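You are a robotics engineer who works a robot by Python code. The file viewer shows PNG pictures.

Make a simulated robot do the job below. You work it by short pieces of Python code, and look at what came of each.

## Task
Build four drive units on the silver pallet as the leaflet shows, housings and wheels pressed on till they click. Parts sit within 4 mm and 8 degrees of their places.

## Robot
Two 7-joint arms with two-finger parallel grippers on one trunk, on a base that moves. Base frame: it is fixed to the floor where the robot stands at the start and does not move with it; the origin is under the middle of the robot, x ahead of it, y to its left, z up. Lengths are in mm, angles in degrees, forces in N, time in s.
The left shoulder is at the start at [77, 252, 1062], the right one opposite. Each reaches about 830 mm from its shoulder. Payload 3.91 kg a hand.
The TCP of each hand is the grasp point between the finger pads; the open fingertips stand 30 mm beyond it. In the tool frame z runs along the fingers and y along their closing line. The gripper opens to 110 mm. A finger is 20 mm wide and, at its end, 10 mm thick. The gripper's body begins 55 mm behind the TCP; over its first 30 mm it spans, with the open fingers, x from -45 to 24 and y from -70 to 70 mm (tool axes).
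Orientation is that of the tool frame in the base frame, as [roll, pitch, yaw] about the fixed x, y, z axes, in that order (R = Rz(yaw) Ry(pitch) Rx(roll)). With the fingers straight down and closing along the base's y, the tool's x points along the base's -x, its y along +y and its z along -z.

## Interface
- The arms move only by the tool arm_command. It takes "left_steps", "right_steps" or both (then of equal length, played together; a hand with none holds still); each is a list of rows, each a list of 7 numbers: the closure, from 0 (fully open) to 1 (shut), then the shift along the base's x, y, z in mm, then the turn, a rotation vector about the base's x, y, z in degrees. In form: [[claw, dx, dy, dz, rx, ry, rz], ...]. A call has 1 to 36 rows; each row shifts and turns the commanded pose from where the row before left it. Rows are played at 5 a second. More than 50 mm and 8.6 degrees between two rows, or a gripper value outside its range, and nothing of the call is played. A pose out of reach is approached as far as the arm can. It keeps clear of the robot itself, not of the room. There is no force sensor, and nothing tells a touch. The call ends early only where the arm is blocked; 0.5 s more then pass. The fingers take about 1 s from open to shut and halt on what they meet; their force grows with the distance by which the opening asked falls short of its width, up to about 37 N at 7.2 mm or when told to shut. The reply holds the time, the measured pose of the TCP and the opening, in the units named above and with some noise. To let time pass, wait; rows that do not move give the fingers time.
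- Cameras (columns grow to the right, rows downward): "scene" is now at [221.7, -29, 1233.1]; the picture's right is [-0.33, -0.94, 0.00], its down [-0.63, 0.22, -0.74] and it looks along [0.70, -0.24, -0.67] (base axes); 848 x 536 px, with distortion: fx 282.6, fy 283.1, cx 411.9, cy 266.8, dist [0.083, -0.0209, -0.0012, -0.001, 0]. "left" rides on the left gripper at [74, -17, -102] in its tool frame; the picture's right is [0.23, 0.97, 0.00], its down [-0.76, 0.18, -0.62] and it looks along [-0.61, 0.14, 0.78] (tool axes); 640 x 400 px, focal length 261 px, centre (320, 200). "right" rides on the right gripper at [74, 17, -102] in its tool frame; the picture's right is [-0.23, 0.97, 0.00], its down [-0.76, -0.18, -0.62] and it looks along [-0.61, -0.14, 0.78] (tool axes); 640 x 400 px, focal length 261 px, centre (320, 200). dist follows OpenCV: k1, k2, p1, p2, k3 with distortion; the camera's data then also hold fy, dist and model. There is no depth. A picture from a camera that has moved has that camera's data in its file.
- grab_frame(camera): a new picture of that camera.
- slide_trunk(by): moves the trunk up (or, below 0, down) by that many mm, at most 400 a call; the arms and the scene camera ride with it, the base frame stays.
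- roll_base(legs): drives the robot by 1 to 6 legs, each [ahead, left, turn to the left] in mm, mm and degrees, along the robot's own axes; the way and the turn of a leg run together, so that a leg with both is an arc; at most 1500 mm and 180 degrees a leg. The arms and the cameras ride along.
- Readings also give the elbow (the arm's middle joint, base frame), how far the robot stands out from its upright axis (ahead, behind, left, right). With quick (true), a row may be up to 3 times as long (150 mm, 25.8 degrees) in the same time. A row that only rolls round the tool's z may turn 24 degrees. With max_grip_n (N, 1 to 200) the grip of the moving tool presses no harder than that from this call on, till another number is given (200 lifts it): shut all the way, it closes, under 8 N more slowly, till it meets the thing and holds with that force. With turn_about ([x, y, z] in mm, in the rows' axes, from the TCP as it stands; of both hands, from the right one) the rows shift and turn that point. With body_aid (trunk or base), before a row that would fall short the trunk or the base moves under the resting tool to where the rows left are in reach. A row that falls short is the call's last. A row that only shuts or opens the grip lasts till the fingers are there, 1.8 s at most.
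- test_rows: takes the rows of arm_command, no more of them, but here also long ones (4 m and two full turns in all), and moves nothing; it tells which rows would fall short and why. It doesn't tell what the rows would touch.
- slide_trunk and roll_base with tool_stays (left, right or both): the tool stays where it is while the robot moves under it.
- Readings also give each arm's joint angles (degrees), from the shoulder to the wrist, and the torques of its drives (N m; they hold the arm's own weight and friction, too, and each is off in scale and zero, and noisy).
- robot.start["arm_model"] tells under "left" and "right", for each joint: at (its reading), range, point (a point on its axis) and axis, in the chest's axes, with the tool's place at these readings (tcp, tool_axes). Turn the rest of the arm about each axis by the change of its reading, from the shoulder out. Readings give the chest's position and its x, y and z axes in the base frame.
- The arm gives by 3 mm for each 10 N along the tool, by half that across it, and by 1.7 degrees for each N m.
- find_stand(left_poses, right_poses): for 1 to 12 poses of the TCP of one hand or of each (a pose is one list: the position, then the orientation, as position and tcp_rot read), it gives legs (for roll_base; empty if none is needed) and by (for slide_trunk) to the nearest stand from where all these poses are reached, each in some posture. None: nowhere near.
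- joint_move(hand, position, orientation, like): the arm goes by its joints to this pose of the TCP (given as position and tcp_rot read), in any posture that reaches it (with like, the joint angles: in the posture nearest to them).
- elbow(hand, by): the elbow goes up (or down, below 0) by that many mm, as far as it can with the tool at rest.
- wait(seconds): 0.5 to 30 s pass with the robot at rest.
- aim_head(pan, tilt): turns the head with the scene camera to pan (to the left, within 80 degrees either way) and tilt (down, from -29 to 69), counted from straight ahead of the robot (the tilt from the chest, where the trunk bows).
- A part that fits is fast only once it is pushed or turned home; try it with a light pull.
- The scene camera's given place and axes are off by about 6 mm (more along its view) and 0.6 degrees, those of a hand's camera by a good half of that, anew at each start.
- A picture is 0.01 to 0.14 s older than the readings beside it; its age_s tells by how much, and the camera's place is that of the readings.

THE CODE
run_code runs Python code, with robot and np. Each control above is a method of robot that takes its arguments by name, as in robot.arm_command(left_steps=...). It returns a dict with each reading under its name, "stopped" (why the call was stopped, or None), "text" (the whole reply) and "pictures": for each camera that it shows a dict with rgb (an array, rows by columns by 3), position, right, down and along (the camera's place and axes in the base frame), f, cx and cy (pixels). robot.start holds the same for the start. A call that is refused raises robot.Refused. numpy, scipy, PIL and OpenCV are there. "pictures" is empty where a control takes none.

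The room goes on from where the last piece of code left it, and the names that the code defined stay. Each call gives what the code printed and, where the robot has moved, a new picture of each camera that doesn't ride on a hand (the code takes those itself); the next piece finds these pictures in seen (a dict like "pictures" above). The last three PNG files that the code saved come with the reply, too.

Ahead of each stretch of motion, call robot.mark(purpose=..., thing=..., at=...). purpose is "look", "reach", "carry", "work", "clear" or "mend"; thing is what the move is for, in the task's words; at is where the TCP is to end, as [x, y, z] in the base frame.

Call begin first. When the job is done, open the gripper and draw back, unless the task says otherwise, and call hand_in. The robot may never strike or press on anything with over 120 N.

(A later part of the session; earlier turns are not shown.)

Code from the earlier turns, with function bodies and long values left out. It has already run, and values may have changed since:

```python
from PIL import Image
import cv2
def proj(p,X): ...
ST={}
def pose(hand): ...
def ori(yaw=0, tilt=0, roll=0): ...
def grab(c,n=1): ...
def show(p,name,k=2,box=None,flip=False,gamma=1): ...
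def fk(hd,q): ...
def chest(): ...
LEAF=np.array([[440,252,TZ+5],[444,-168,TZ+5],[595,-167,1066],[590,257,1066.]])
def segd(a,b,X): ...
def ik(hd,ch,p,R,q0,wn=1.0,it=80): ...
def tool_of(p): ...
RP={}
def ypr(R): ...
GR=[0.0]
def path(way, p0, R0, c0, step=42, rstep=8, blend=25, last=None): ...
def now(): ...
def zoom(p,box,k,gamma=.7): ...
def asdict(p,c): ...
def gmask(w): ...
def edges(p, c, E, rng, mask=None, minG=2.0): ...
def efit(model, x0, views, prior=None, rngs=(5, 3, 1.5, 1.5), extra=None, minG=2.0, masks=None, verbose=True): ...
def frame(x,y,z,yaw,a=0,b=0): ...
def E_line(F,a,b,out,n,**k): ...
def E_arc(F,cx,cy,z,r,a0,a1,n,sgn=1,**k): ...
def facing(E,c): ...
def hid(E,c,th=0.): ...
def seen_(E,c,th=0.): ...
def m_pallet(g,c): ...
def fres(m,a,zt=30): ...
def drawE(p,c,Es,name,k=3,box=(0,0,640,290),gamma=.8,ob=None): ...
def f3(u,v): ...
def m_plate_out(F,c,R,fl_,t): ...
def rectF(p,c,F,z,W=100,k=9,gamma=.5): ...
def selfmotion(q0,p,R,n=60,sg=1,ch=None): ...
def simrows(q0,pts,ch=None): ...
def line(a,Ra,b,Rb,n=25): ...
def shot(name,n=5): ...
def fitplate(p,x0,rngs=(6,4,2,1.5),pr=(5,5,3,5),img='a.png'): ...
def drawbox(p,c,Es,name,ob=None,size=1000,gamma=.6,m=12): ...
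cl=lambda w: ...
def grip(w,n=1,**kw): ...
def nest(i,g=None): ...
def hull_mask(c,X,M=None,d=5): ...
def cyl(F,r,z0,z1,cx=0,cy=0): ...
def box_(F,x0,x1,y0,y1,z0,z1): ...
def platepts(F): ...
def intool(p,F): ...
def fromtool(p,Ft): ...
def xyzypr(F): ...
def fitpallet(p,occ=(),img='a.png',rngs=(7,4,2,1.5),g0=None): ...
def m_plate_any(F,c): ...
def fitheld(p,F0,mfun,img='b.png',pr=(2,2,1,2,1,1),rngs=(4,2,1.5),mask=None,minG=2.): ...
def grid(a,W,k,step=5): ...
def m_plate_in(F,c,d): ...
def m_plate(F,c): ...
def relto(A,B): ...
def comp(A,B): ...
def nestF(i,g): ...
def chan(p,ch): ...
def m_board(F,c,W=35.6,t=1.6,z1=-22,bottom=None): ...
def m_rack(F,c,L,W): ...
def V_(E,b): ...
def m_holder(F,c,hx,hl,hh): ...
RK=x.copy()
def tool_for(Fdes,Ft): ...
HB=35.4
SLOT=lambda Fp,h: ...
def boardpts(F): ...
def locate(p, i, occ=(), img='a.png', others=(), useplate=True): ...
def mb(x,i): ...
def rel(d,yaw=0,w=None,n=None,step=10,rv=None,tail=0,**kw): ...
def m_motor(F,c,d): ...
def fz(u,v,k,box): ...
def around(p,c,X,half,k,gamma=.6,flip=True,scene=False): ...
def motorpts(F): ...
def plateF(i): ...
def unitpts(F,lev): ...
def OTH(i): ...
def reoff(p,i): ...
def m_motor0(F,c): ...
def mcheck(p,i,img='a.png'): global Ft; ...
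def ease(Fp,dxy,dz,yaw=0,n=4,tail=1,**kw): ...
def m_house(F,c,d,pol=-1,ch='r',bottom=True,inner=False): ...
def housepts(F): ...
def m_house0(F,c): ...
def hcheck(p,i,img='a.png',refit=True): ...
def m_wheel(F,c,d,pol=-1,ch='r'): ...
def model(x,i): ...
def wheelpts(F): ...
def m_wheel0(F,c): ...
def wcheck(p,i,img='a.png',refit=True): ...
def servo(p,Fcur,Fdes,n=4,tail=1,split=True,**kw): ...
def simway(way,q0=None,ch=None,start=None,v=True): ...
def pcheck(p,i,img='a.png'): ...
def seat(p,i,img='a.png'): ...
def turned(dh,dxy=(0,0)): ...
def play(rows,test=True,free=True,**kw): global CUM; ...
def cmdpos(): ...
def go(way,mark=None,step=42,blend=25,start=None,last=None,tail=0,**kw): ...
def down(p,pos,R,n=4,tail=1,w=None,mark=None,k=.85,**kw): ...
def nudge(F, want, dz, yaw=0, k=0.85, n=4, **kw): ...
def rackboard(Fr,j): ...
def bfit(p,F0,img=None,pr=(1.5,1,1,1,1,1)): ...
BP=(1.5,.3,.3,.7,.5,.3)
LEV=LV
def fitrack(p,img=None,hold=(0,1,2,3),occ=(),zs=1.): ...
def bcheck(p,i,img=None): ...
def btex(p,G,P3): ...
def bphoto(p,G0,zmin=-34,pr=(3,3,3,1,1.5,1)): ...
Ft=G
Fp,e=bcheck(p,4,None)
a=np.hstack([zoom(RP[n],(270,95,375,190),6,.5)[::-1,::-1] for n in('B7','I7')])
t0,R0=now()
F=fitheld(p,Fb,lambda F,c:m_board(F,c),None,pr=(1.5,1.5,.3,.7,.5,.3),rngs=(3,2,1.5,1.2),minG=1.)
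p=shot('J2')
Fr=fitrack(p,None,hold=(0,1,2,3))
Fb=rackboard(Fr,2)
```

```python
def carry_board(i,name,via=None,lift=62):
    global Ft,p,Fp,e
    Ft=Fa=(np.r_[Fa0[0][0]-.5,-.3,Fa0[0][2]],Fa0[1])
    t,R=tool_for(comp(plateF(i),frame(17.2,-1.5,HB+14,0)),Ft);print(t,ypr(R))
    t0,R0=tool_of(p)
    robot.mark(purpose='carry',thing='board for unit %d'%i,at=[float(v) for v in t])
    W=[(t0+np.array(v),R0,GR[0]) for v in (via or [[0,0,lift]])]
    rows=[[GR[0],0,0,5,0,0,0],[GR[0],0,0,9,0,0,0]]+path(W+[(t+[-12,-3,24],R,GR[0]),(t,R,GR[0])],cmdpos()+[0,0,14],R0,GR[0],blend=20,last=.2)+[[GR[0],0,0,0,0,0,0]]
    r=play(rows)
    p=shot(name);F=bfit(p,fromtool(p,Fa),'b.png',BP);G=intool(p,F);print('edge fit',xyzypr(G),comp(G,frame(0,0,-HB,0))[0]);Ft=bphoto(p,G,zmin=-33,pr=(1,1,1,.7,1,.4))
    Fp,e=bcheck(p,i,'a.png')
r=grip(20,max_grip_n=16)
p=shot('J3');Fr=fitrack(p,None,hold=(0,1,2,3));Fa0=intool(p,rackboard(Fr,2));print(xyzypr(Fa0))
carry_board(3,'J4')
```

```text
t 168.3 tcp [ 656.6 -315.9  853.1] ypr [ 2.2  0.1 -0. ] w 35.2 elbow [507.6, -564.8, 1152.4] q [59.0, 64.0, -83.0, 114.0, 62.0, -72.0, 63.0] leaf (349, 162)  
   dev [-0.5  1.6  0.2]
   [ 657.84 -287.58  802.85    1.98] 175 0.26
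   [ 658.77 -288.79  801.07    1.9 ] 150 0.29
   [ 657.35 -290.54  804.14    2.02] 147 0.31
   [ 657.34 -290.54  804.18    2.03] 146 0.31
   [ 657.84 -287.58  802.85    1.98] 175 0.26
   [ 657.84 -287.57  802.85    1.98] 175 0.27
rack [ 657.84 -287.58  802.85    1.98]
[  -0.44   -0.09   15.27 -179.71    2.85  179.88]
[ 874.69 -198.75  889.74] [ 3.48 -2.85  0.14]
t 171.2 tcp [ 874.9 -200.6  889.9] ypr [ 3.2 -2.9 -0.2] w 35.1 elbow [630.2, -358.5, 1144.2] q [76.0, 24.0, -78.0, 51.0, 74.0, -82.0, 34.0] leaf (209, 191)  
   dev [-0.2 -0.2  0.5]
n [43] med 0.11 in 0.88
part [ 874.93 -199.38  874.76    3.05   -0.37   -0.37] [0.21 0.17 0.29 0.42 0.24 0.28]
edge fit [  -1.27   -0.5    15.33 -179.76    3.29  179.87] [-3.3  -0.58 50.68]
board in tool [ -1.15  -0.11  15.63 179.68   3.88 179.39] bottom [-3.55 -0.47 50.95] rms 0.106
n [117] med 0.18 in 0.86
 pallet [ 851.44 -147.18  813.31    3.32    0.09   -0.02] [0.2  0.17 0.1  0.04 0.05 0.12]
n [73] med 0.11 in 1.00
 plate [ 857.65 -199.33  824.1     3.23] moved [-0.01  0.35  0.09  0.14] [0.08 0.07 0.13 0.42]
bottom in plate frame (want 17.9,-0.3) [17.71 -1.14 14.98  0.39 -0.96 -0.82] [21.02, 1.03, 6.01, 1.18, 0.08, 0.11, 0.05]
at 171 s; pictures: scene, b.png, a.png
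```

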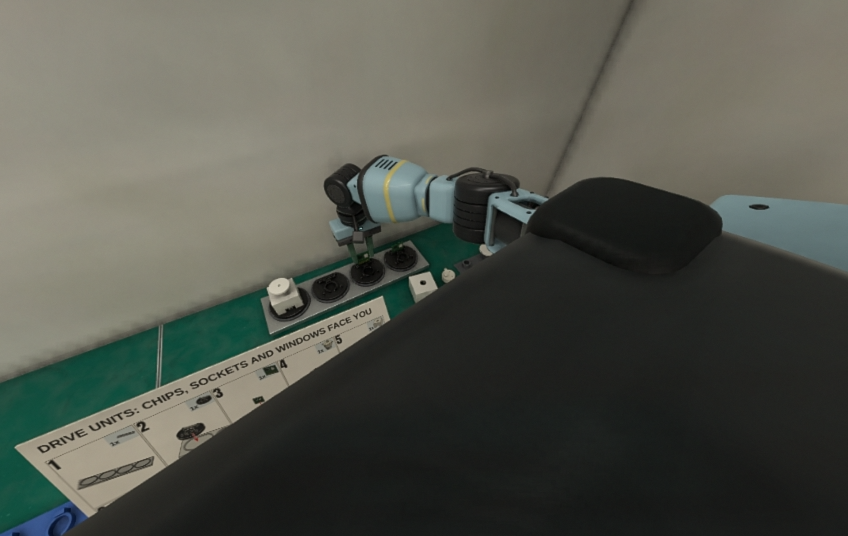

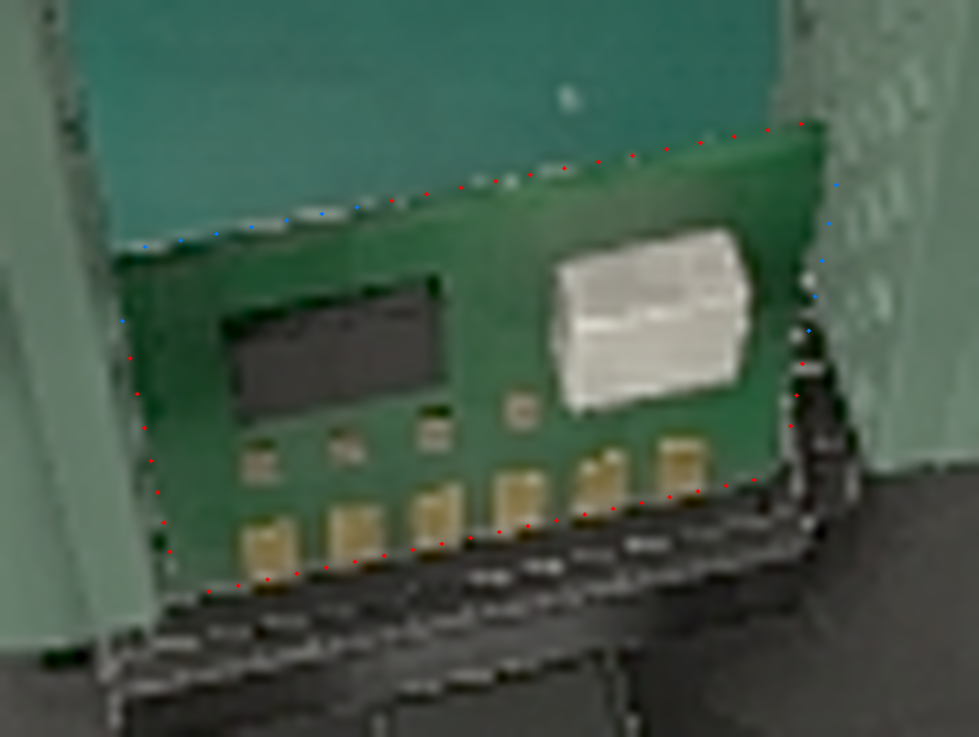

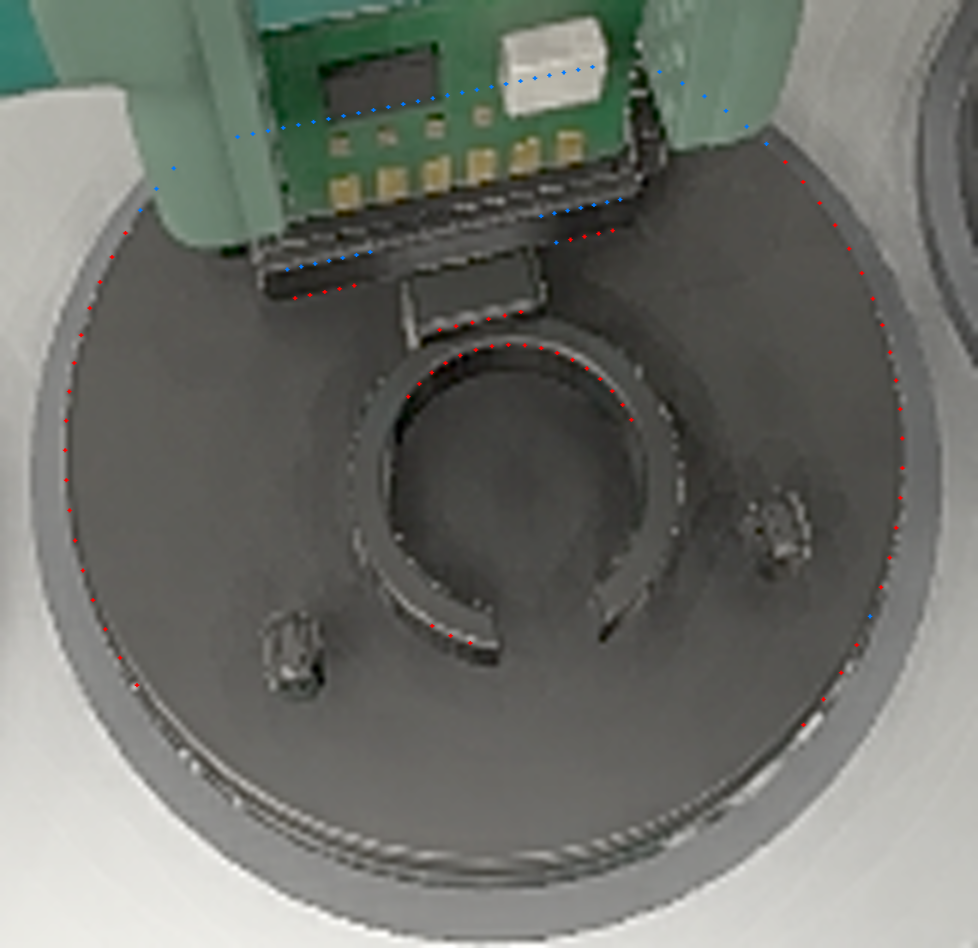

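```python
r=ease(Fp,[-.4,.8],-3.0,yaw=-.2,n=3)
p=shot('J5');Fp,e=bcheck(p,3,None)
```

```text
t 172.0 tcp [ 873.1 -198.9  887.3] ypr [ 3.2 -3.  -0.3] w 35.1 elbow [628.6, -361.4, 1145.0] q [75.0, 24.0, -78.0, 51.0, 74.0, -82.0, 34.0] leaf (208, 190)  
   dev [1.3 0.3 0.9]
n [112] med 0.17 in 0.82
 pallet [ 852.36 -145.97  813.19    3.34    0.02   -0.01] [0.19 0.16 0.1  0.03 0.05 0.12]
n [65] med 0.12 in 1.00
 plate [ 858.63 -198.17  823.97    3.23] moved [0.02 0.31 0.08 0.12] [0.09 0.07 0.13 0.51]
bottom in plate frame (want 17.9,-0.3) [17.7  -1.01 12.48  0.39 -0.88 -0.75] [21.33, 1.21, 5.99, 1.59, 0.02, 0.13, 0.1]
at 172 s; pictures: scene
```

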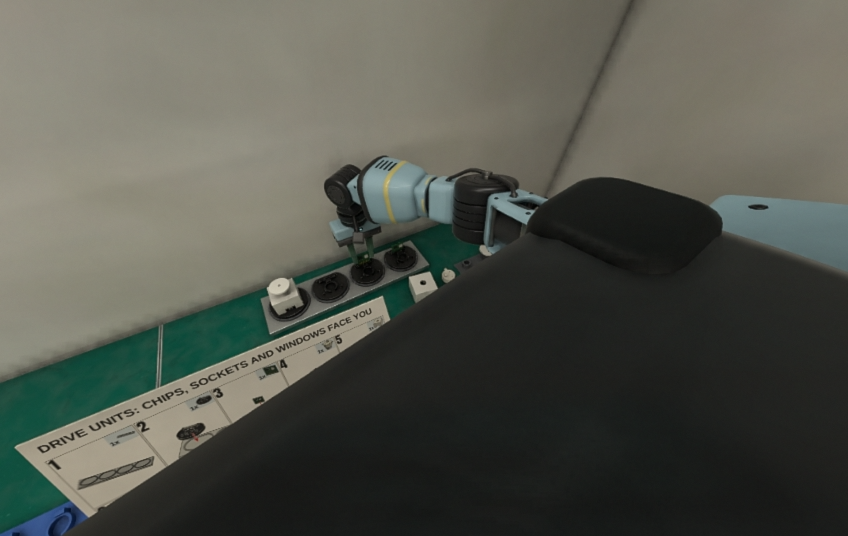

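```python
r=ease(Fp,[0,.5],-4.6,n=4,free=False)
p=shot('J6');Fp,e=bcheck(p,3,None)
if e[2]<9.3:
    r=rel([0,0,1.7-e[2]],n=3,tail=1,free=False)
    p=shot('J7');Fp,e=bcheck(p,3,None)
show(p,'b.png',8,(260,85,385,200),True,.5)
```

```text
t 173.2 tcp [ 874.6 -198.7  881.5] ypr [ 3.1 -2.9 -0.2] w 35.1 elbow [628.8, -355.9, 1140.9] q [75.0, 24.0, -78.0, 50.0, 74.0, -81.0, 34.0] leaf (204, 187)  
   dev [ 0.1 -0.7 -0.4]
n [122] med 0.21 in 0.82
 pallet [ 850.41 -147.24  812.93    3.25    0.01   -0.01] [0.18 0.14 0.1  0.04 0.05 0.12]
n [66] med 0.13 in 0.95
 plate [ 857.43 -199.62  823.71    3.28] moved [0.87 0.14 0.08 0.27] [0.09 0.07 0.13 0.6 ]
bottom in plate frame (want 17.9,-0.3) [17.8  -0.05  6.85  0.29 -0.97 -0.76] [21.02, 1.78, 5.75, 1.69, 0.03, 0.16, 0.12]
t 174.1 tcp [ 874.9 -199.1  877.1] ypr [ 3.1 -2.9 -0.1] w 35.1 elbow [627.3, -354.2, 1140.5] q [75.0, 23.0, -78.0, 49.0, 74.0, -81.0, 33.0] leaf (202, 185)  
   dev [ 1.2 -1.7  0.7]
n [127] med 0.22 in 0.87
 pallet [ 851.79 -148.02  813.57    3.23   -0.02   -0.  ] [0.17 0.13 0.1  0.03 0.05 0.12]
n [65] med 0.14 in 0.98
 plate [ 858.46 -200.33  824.35    3.38] moved [0.52 0.21 0.08 0.38] [0.09 0.07 0.13 0.62]
bottom in plate frame (want 17.9,-0.3) [17.86 -0.33  2.16  0.12 -0.94 -0.71] [20.24, 1.14, 5.61, 1.27, 0.03, 0.16, 0.1]
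at 174 s; pictures: scene, b.png
```

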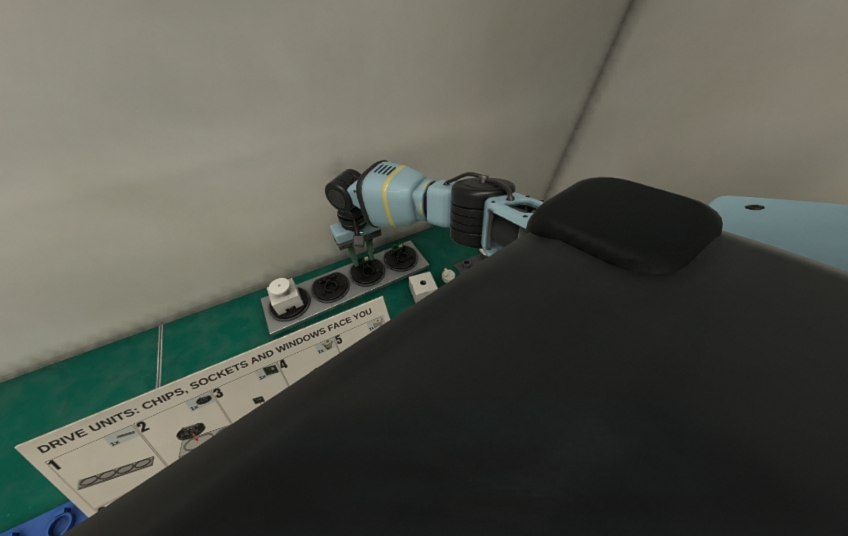

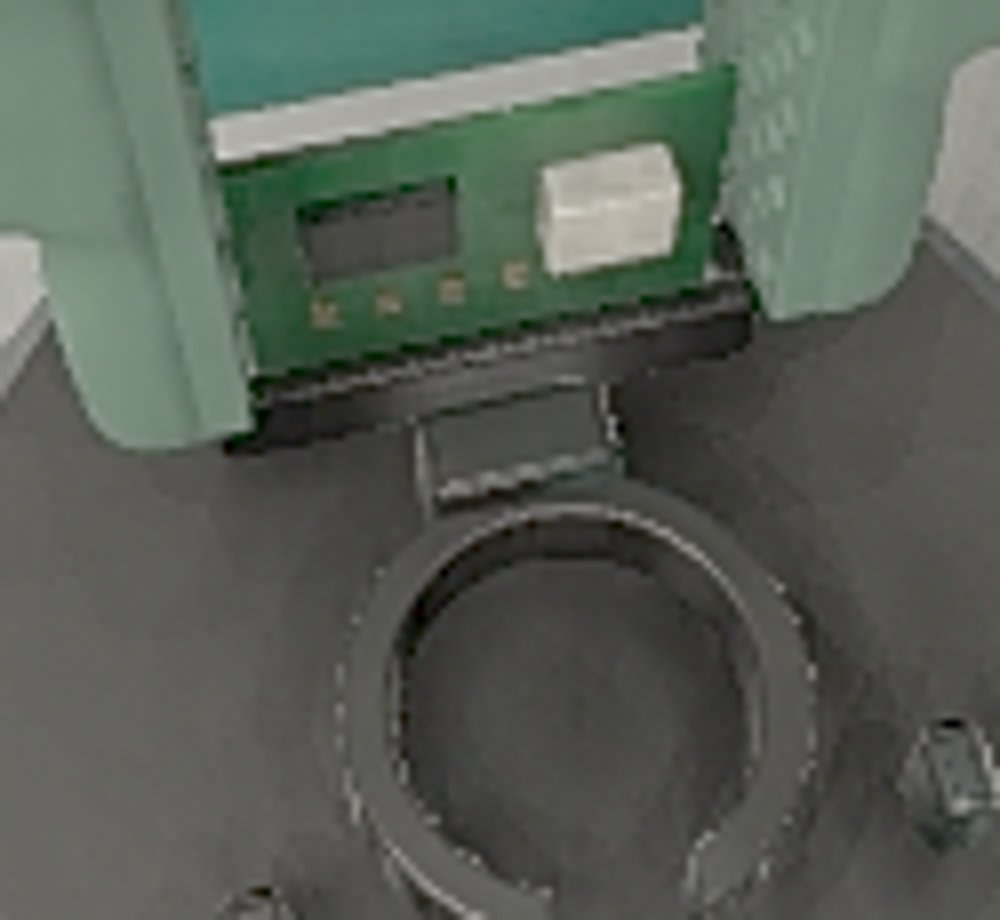

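```python
t0,R0=now();robot.mark(purpose='clear',thing='board for unit 3',at=[float(t0[0]),float(t0[1]),908.])
r=play([[cl(47),0,0,.5,0,0,0]],test=False)
p=shot('J8');LEV[3]=1
Lp=grab('left',6);S=grab('scene',8)
a=zoom(Lp,(0,0,640,400),3,.7).copy()
for X in LEAF if np.ndim(LEAF)==2 else []:
    u=(proj(Lp,np.array(X))+.5)*3;cv2.circle(a,(int(u[0]),int(u[1])),4,(255,0,0),-1)
Image.fromarray(a).save('a.png');print(LEAF,Lp['position'],Lp['along'])
a=zoom(S,(290,140,470,340),7,.7).copy()
t,R=tool_of(p)
for X in [[x_,y_,z_] for x_ in(60,97) for y_ in(0,38) for z_ in(-90,-135)]:
    u=(proj(S,t+R.apply(X))-[290,140]+.5)*7;cv2.circle(a,(int(u[0]),int(u[1])),3,(255,0,0),-1)
for X in ([596,-165,1065],t,t+R.apply([0,0,-190])):
    u=(proj(S,np.array(X))-[290,140]+.5)*7;cv2.circle(a,(int(u[0]),int(u[1])),4,(255,255,0),-1)
Image.fromarray(a).save('b.png')
```

```text
t 174.7 tcp [ 874.8 -199.1  876.9] ypr [ 3.1 -2.9 -0.1] w 47.0 elbow [627.3, -354.2, 1140.5] q [75.0, 23.0, -78.0, 49.0, 74.0, -81.0, 34.0] leaf (203, 186)  
   dev [ 1.  -1.7 -0. ]
[[ 440.  252.  802.]
 [ 444. -168.  802.]
 [ 595. -167. 1066.]
 [ 590.  257. 1066.]] [ 440.2  292.8 1368.3] [ 0.74  0.3  -0.6 ]
at 175 s; pictures: scene, a.png, b.png
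```

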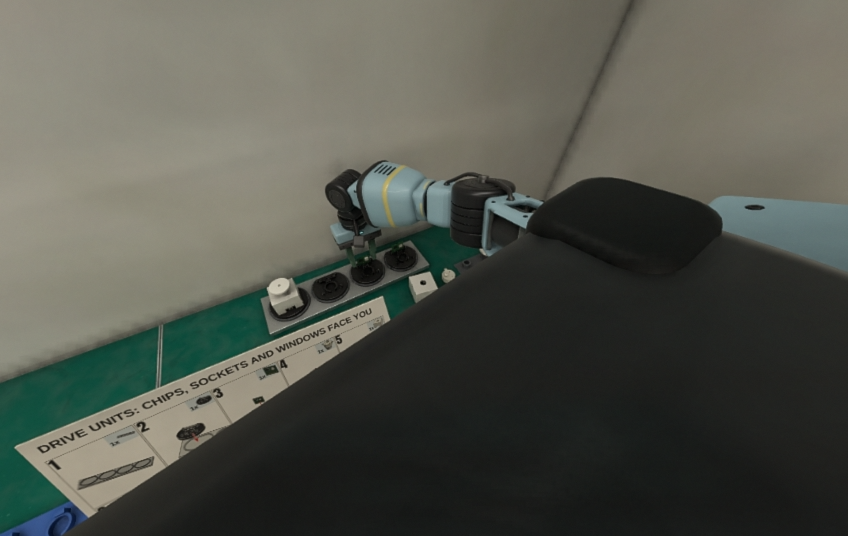

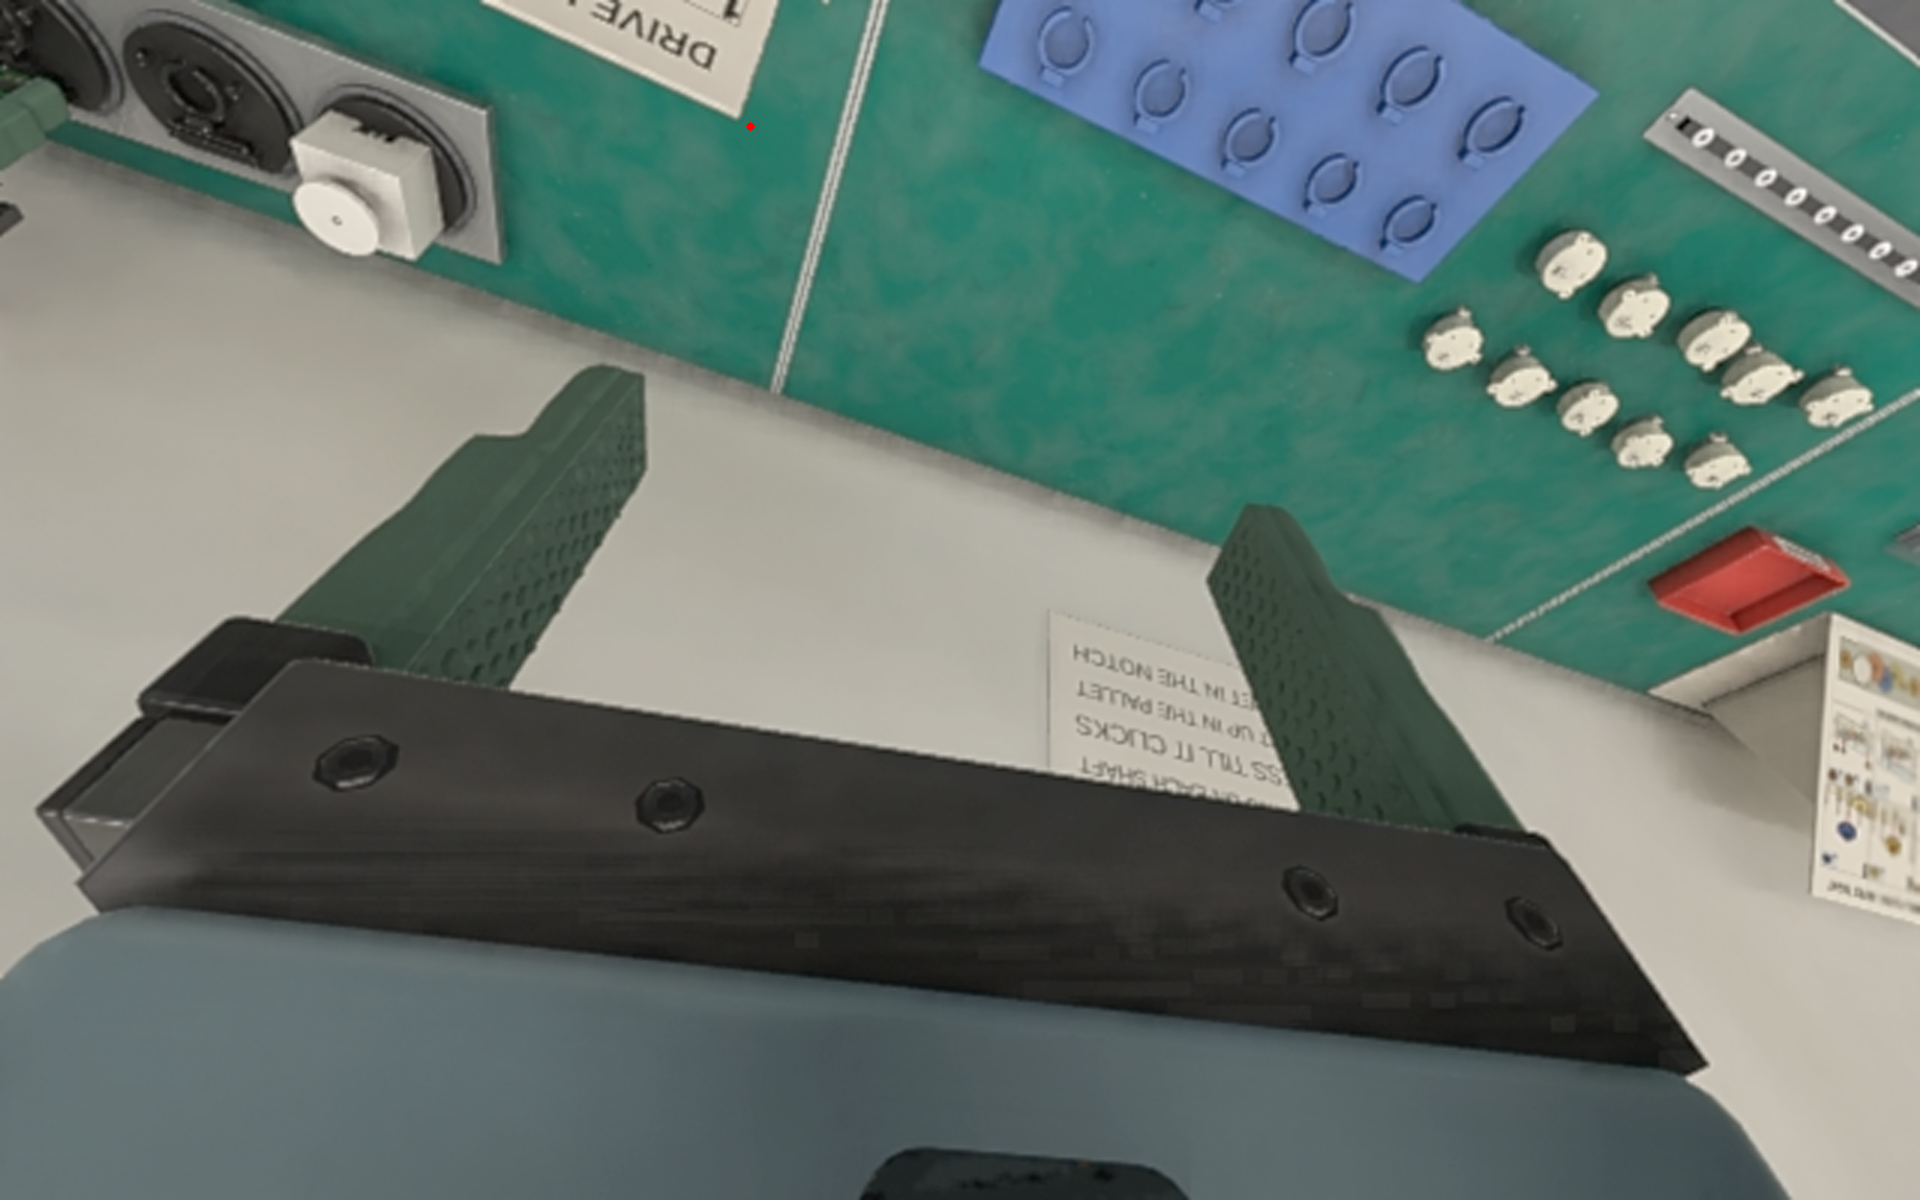

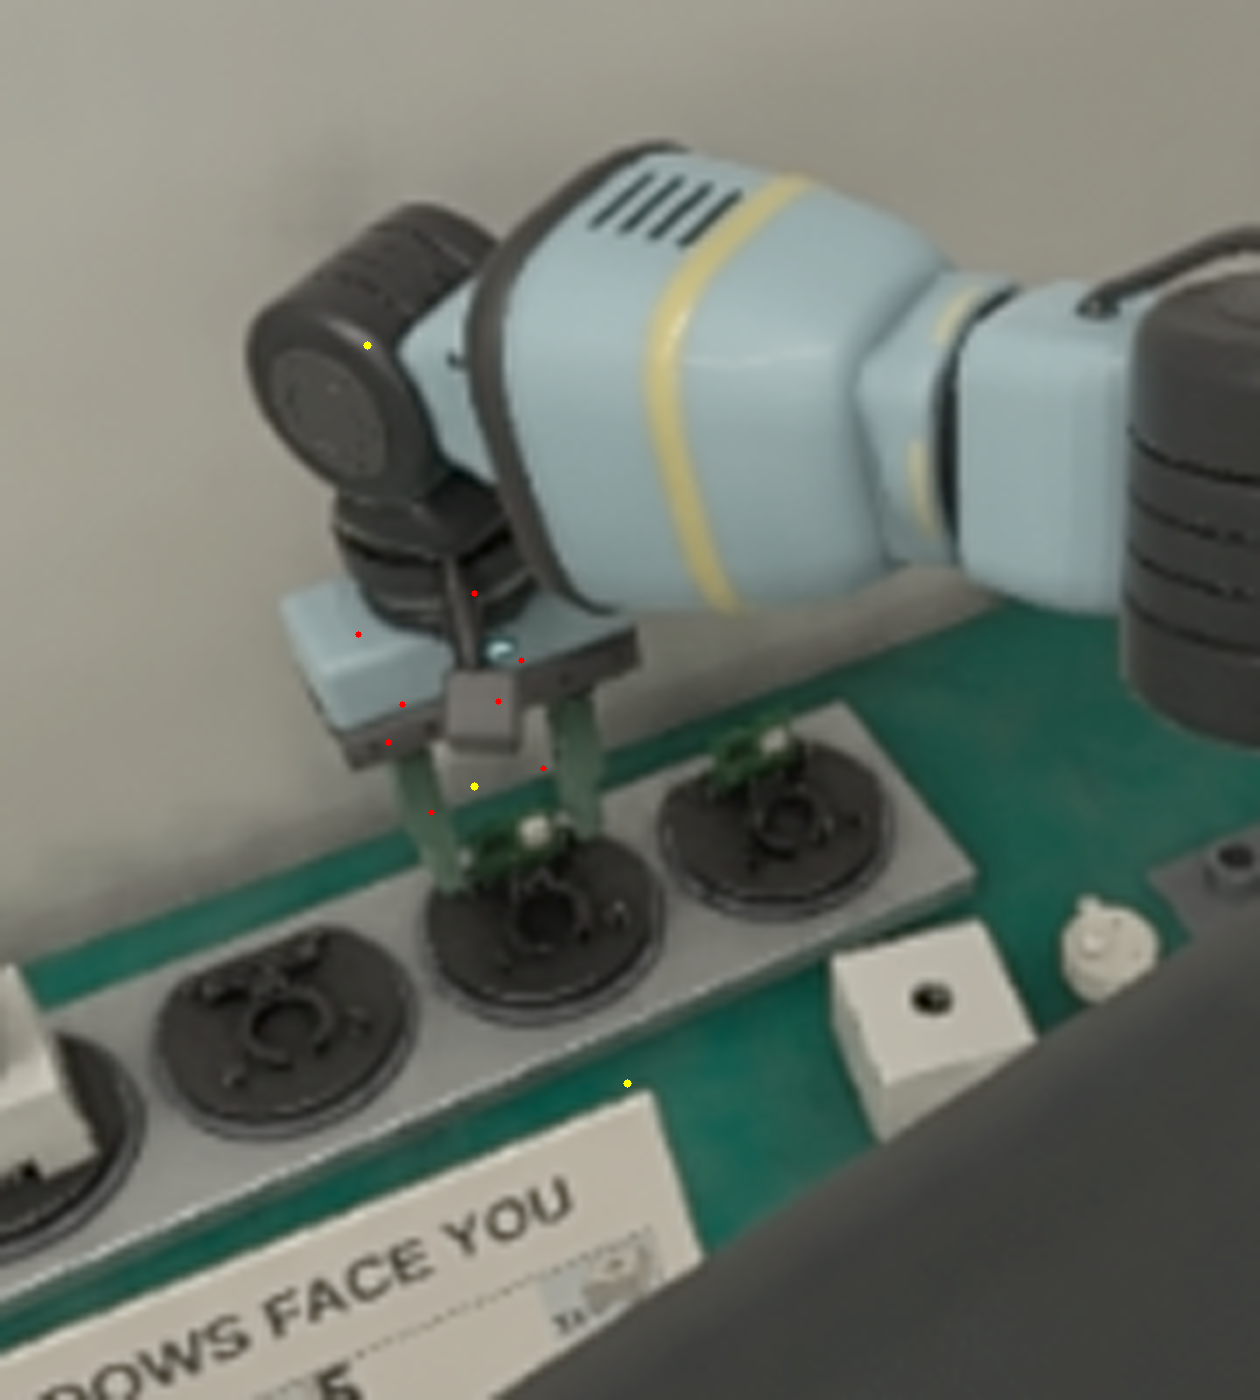

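```python
from scipy.spatial import cKDTree
u_,v_=np.meshgrid(np.linspace(0,1,85),np.linspace(0,1,76));L_=np.array(LEAF,float)
LP2=((L_[0]*(1-u_[...,None])+L_[1]*u_[...,None])*(1-v_[...,None])+(L_[3]*(1-u_[...,None])+L_[2]*u_[...,None])*v_[...,None]).reshape(-1,3)
LP2=np.vstack([LP2]+[np.linspace([620,y_,802],[564,y_,1000],40) for y_ in(176,-75)])
def boxd(X,lo,hi): return np.linalg.norm(np.maximum(np.maximum(lo-X,X-hi),0),axis=1).min()
def cyld(X,a,u,s0,s1,rad):
    s=(X-a)@u;rr=np.linalg.norm(X-a-s[:,None]*u,axis=1);return np.hypot(np.maximum(np.maximum(s0-s,s-s1),0),np.maximum(rr-rad,0)).min()
def gaps(q,ch=None,w=50):
    cp,cR=ch or chest();t,Rr,P,A=fk('right',q);P=cp+P@cR.T;A=A@cR.T;t=cp+cR@t;Rr=cR@Rr;X=(LP2-t)@Rr
    u=(P[3]-P[5])/np.linalg.norm(P[3]-P[5]);u5=(P[4]-P[5])/np.linalg.norm(P[4]-P[5])
    return dict(fing=boxd(X,np.array([-12,-w/2-17,-55]),np.array([12,w/2+17,32])),body=boxd(X,np.array([-45,-66,-110]),np.array([24,66,-55])),cam=boxd(X,np.array([30,2,-140]),np.array([95,32,-88])),
      neck=cyld(X,np.zeros(3),np.array([0,0,1.]),-165,-105,36),wrist=cyld(LP2,P[5],A[5],-47,47,31),fore=min(cyld(LP2,P[5],u5,45,175,63),cyld(LP2,P[5],u,175,270,48)),elb=cyld(LP2,P[3],A[3],-60,60,55),upper=segd(P[1],P[3],LP2)-62)
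def simway(way,q0=None,ch=None,start=None,w=50):
    q=np.array(ST['right_joint angles'] if q0 is None else q0,float);a,Ra=start or pose('right');ch=ch or chest()
    for w_ in way:
        b=np.array(w_[0],float);Rb=w_[1] if len(w_)>1 and w_[1] is not None else Ra;G=[];mm=[];ee=[]
        for pt in line(a,Ra,b,Rb,12):
            q,e_,m,P=ik('right',ch,*pt,q,wn=0,it=8);G.append(gaps(q,ch,w));mm.append(m);ee.append(e_)
        print(b,'q',q.round().astype(int),'err %.0f marg %.0f'%(max(ee),min(mm)),'elb',P[3].round(),{k:int(min(g[k] for g in G)) for k in G[0] if min(g[k] for g in G)<70})
        a,Ra=b,Rb
    return q
q=simway([([875,-199,910],ori(3,-2)),([720,-212,895],ori(2)),([654,-209,876],ori(2)),([654,-209,853],ori(2)),([654,-209,868],ori(2)),([700,-205,895],ori(2)),([770,-185,915],ori(2)),([857,-96,912],ori(3,-3)),([868,-93,877],ori(3,-3))])
```

```text
[ 875. -199.  910.] q [ 77  26 -77  55  74 -83  36] err 0 marg 32 elb [ 630. -369. 1153.] {}
[ 720. -212.  895.] q [ 67  46 -80 102  67 -83  65] err 0 marg 32 elb [ 578. -481. 1135.] {'cam': 43}
[ 654. -209.  876.] q [ 63  49 -82 114  61 -82  75] err 0 marg 30 elb [ 560. -497. 1123.] {'body': 68, 'cam': 12, 'neck': 43, 'wrist': 20, 'fore': 69}
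[ 654. -209.  853.] q [ 61  48 -84 111  59 -79  74] err 0 marg 30 elb [ 557. -493. 1114.] {'body': 68, 'cam': 12, 'neck': 43, 'wrist': 20, 'fore': 67}
[ 654. -209.  868.] q [ 62  49 -83 113  61 -81  75] err 0 marg 31 elb [ 559. -496. 1120.] {'cam': 13, 'neck': 47, 'wrist': 20, 'fore': 67}
[ 700. -205.  895.] q [ 67  46 -80 106  66 -83  69] err 0 marg 31 elb [ 575. -483. 1133.] {'cam': 12, 'neck': 47, 'wrist': 20, 'fore': 66}
[ 770. -185.  915.] q [ 72  39 -79  90  70 -85  60] err 0 marg 30 elb [ 602. -442. 1142.] {'cam': 25, 'wrist': 64}
[857. -96. 912.] q [ 78  13 -78  47  73 -85  42] err 0 marg 30 elb [ 634. -292. 1153.] {}
[868. -93. 877.] q [ 77   6 -79  33  73 -80  35] err 0 marg 29 elb [ 627. -254. 1144.] {'fore': 66, 'elb': 40, 'upper': 59}
at 175 s; pictures: none, as the robot has not moved
```

```python
Fb=rackboard(frame(657.7,-288.4,802,2.0),0);print(xyzypr(Fb))
r=go([([875,-199,910],ori(3,-2),cl(47)),([730,-222,895],ori(3),cl(47)),([Fb[0][0]+8,Fb[0][1]-4,877],ori(3),cl(47)),([Fb[0][0],Fb[0][1]-1,875],ori(3.0),cl(47))],mark=('reach','board for unit 2'),blend=16,step=34,last=.15,tail=1)
p=shot('K1');Fr=fitrack(p,'a.png',hold=(0,1,2));Fb=rackboard(Fr,0);print(xyzypr(intool(p,Fb)))
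F=fitheld(p,Fb,lambda F,c:m_board(F,c),None,pr=(1.5,1.5,.3,.7,.5,.3),rngs=(3,2,1.5,1.2),minG=1.);print(xyzypr(relto(Fb,F)));print(gaps(ST['right_joint angles']))
S=grab('scene',8);Image.fromarray(zoom(S,(310,190,490,370),6,.7)).save('b.png')
```

```text
[ 653.33 -208.68  836.8     2.     -2.9     0.  ]
t 176.9 tcp [ 651.8 -211.8  875.8] ypr [2.8 0.2 0. ] w 47.0 elbow [558.2, -496.9, 1123.1] q [63.0, 50.0, -83.0, 114.0, 61.0, -82.0, 74.0] leaf (310, 72)  
   dev [ 0.6 -0.4  0.3]
   [ 656.01 -287.07  802.98    2.02] 131 0.31
   [ 659.13 -286.93  803.04    2.08] 127 0.16
   [ 656.34 -290.76  802.53    1.99] 107 0.35
   [ 659.28 -292.53  803.2     2.09] 103 0.19
   [ 656.02 -287.07  802.98    2.02] 130 0.3
   [ 659.13 -286.93  803.04    2.08] 127 0.17
rack [ 659.13 -286.93  803.04    2.08]
[  -1.06    3.04   37.41 -179.26    2.79 -179.97]
n [35] med 0.22 in 0.91
part [ 654.86 -207.65  837.72    2.64   -3.02   -0.04] [0.2  0.15 0.29 0.47 0.5  0.29]
[ 0.19 -0.44 -0.13  0.56 -0.12 -0.01]
{'fing': np.float64(98.9900129383361), 'body': np.float64(64.99590871614262), 'cam': np.float64(16.248986468094287), 'neck': np.float64(42.6206967637558), 'wrist': np.float64(17.64018825258239), 'fore': np.float64(75.72719309514018), 'elb': np.float64(284.08861525479483), 'upper': np.float64(248.4910004158607)}
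at 177 s; pictures: scene, a.png, b.png
```

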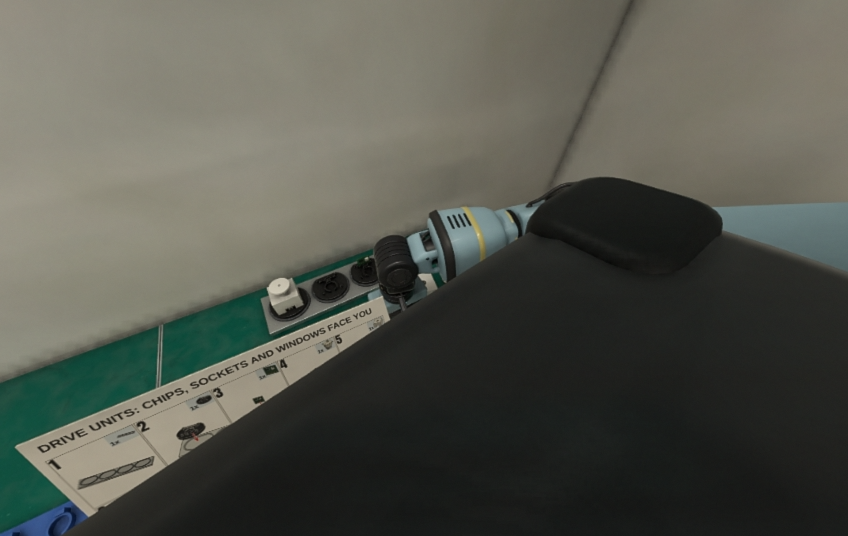

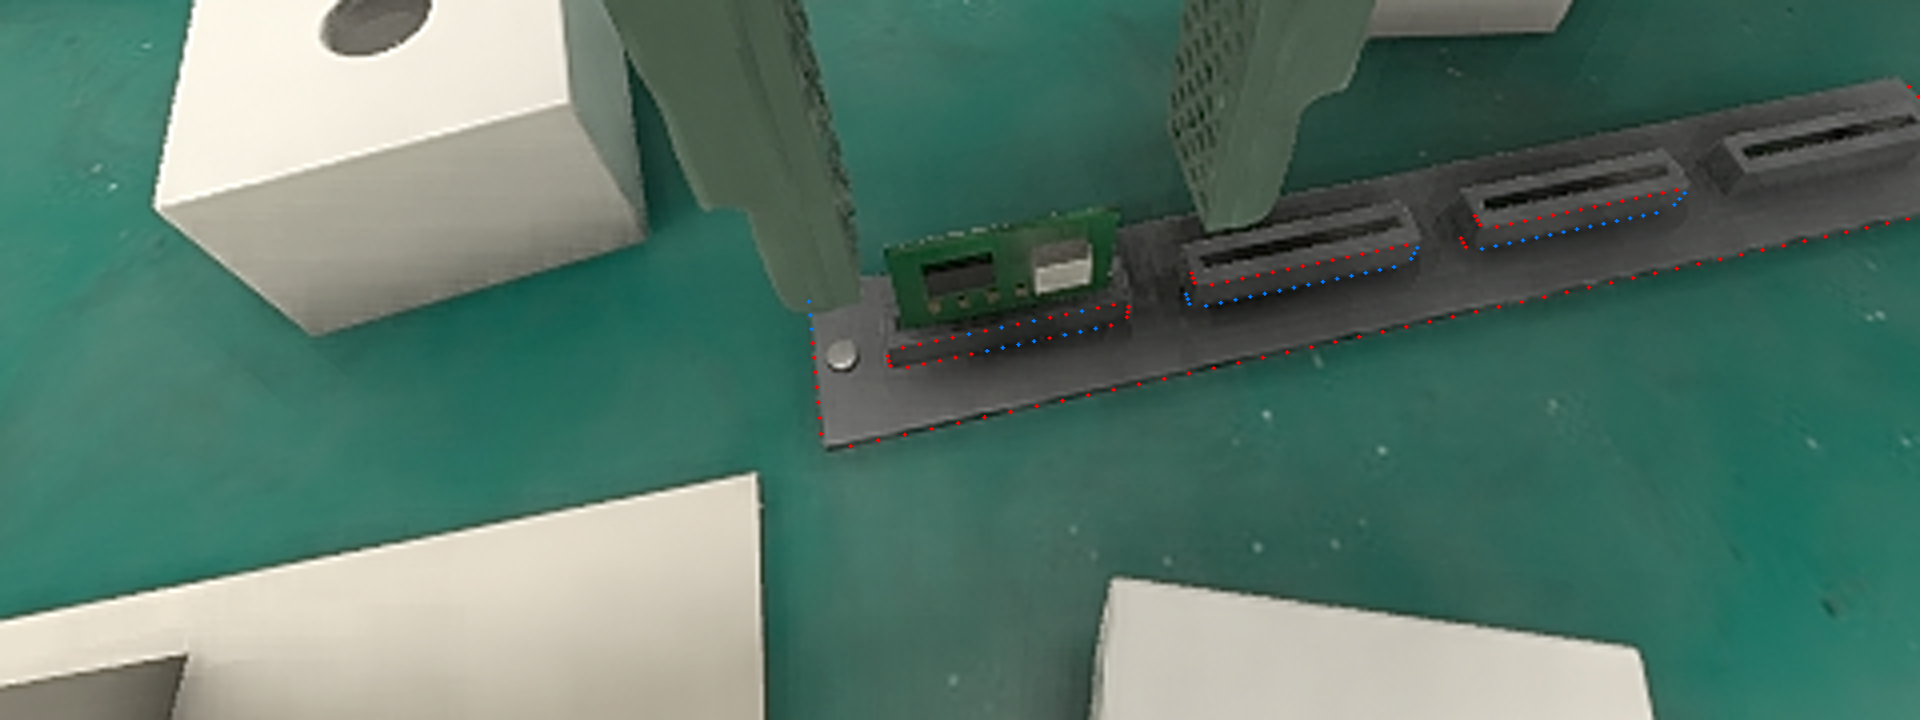

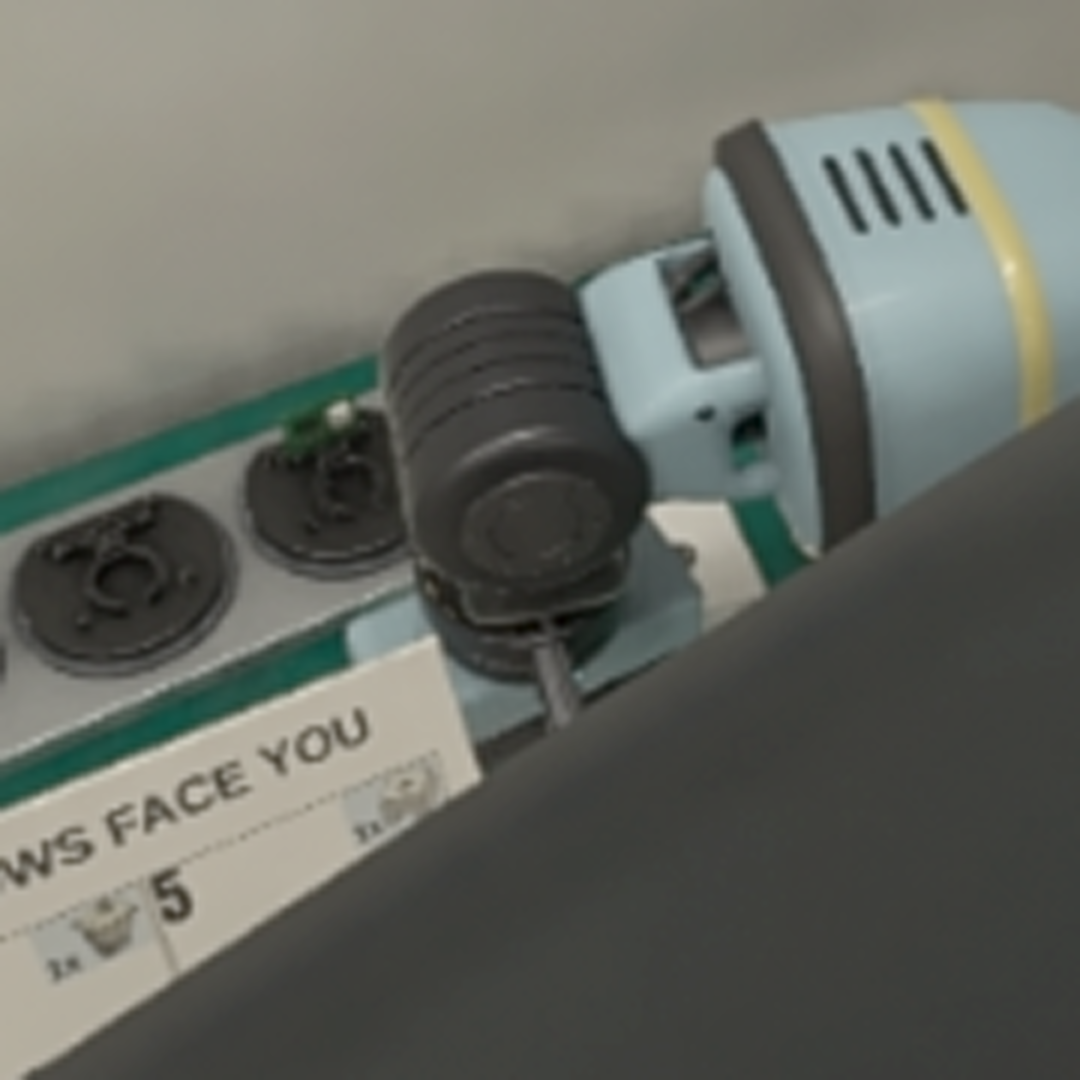

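```python
show(p,'b.png',2,flip=True,gamma=.8)
r=down(p,F[0]+[-.2,-.3,15.6],ori(2.6),mark=('reach','board for unit 2'),k=.7)
RK[0]=658.3;RK[1]=-288
p=shot('K2');Fr=fitrack(p,None,hold=(0,1,2));Fb=rackboard(Fr,0);print(xyzypr(intool(p,Fb)));show(p,'a.png',2,flip=True,gamma=.8)
```

```text
t 178.0 tcp [ 653.5 -210.7  853.9] ypr [ 2.9 -0.1  0.1] w 47.0 elbow [559.7, -494.1, 1112.7] q [61.0, 48.0, -84.0, 111.0, 60.0, -79.0, 73.0] leaf (306, 76)  
   dev [ 1.  -1.  -0.3]
   [ 658.61 -287.11  802.19    2.24] 125 0.25
   [ 658.61 -287.11  802.19    2.24] 125 0.25
   [ 658.65 -287.26  802.1     2.23] 126 0.21
   [ 658.63 -290.12  802.41    2.24] 104 0.24
   [ 658.6  -287.1   802.2     2.24] 125 0.25
   [ 658.61 -287.1   802.2     2.24] 125 0.25
rack [ 658.65 -287.26  802.1     2.23]
[   1.41    1.52   15.85 -179.3     2.88 -179.9 ]
at 178 s; pictures: scene, b.png, a.png
```

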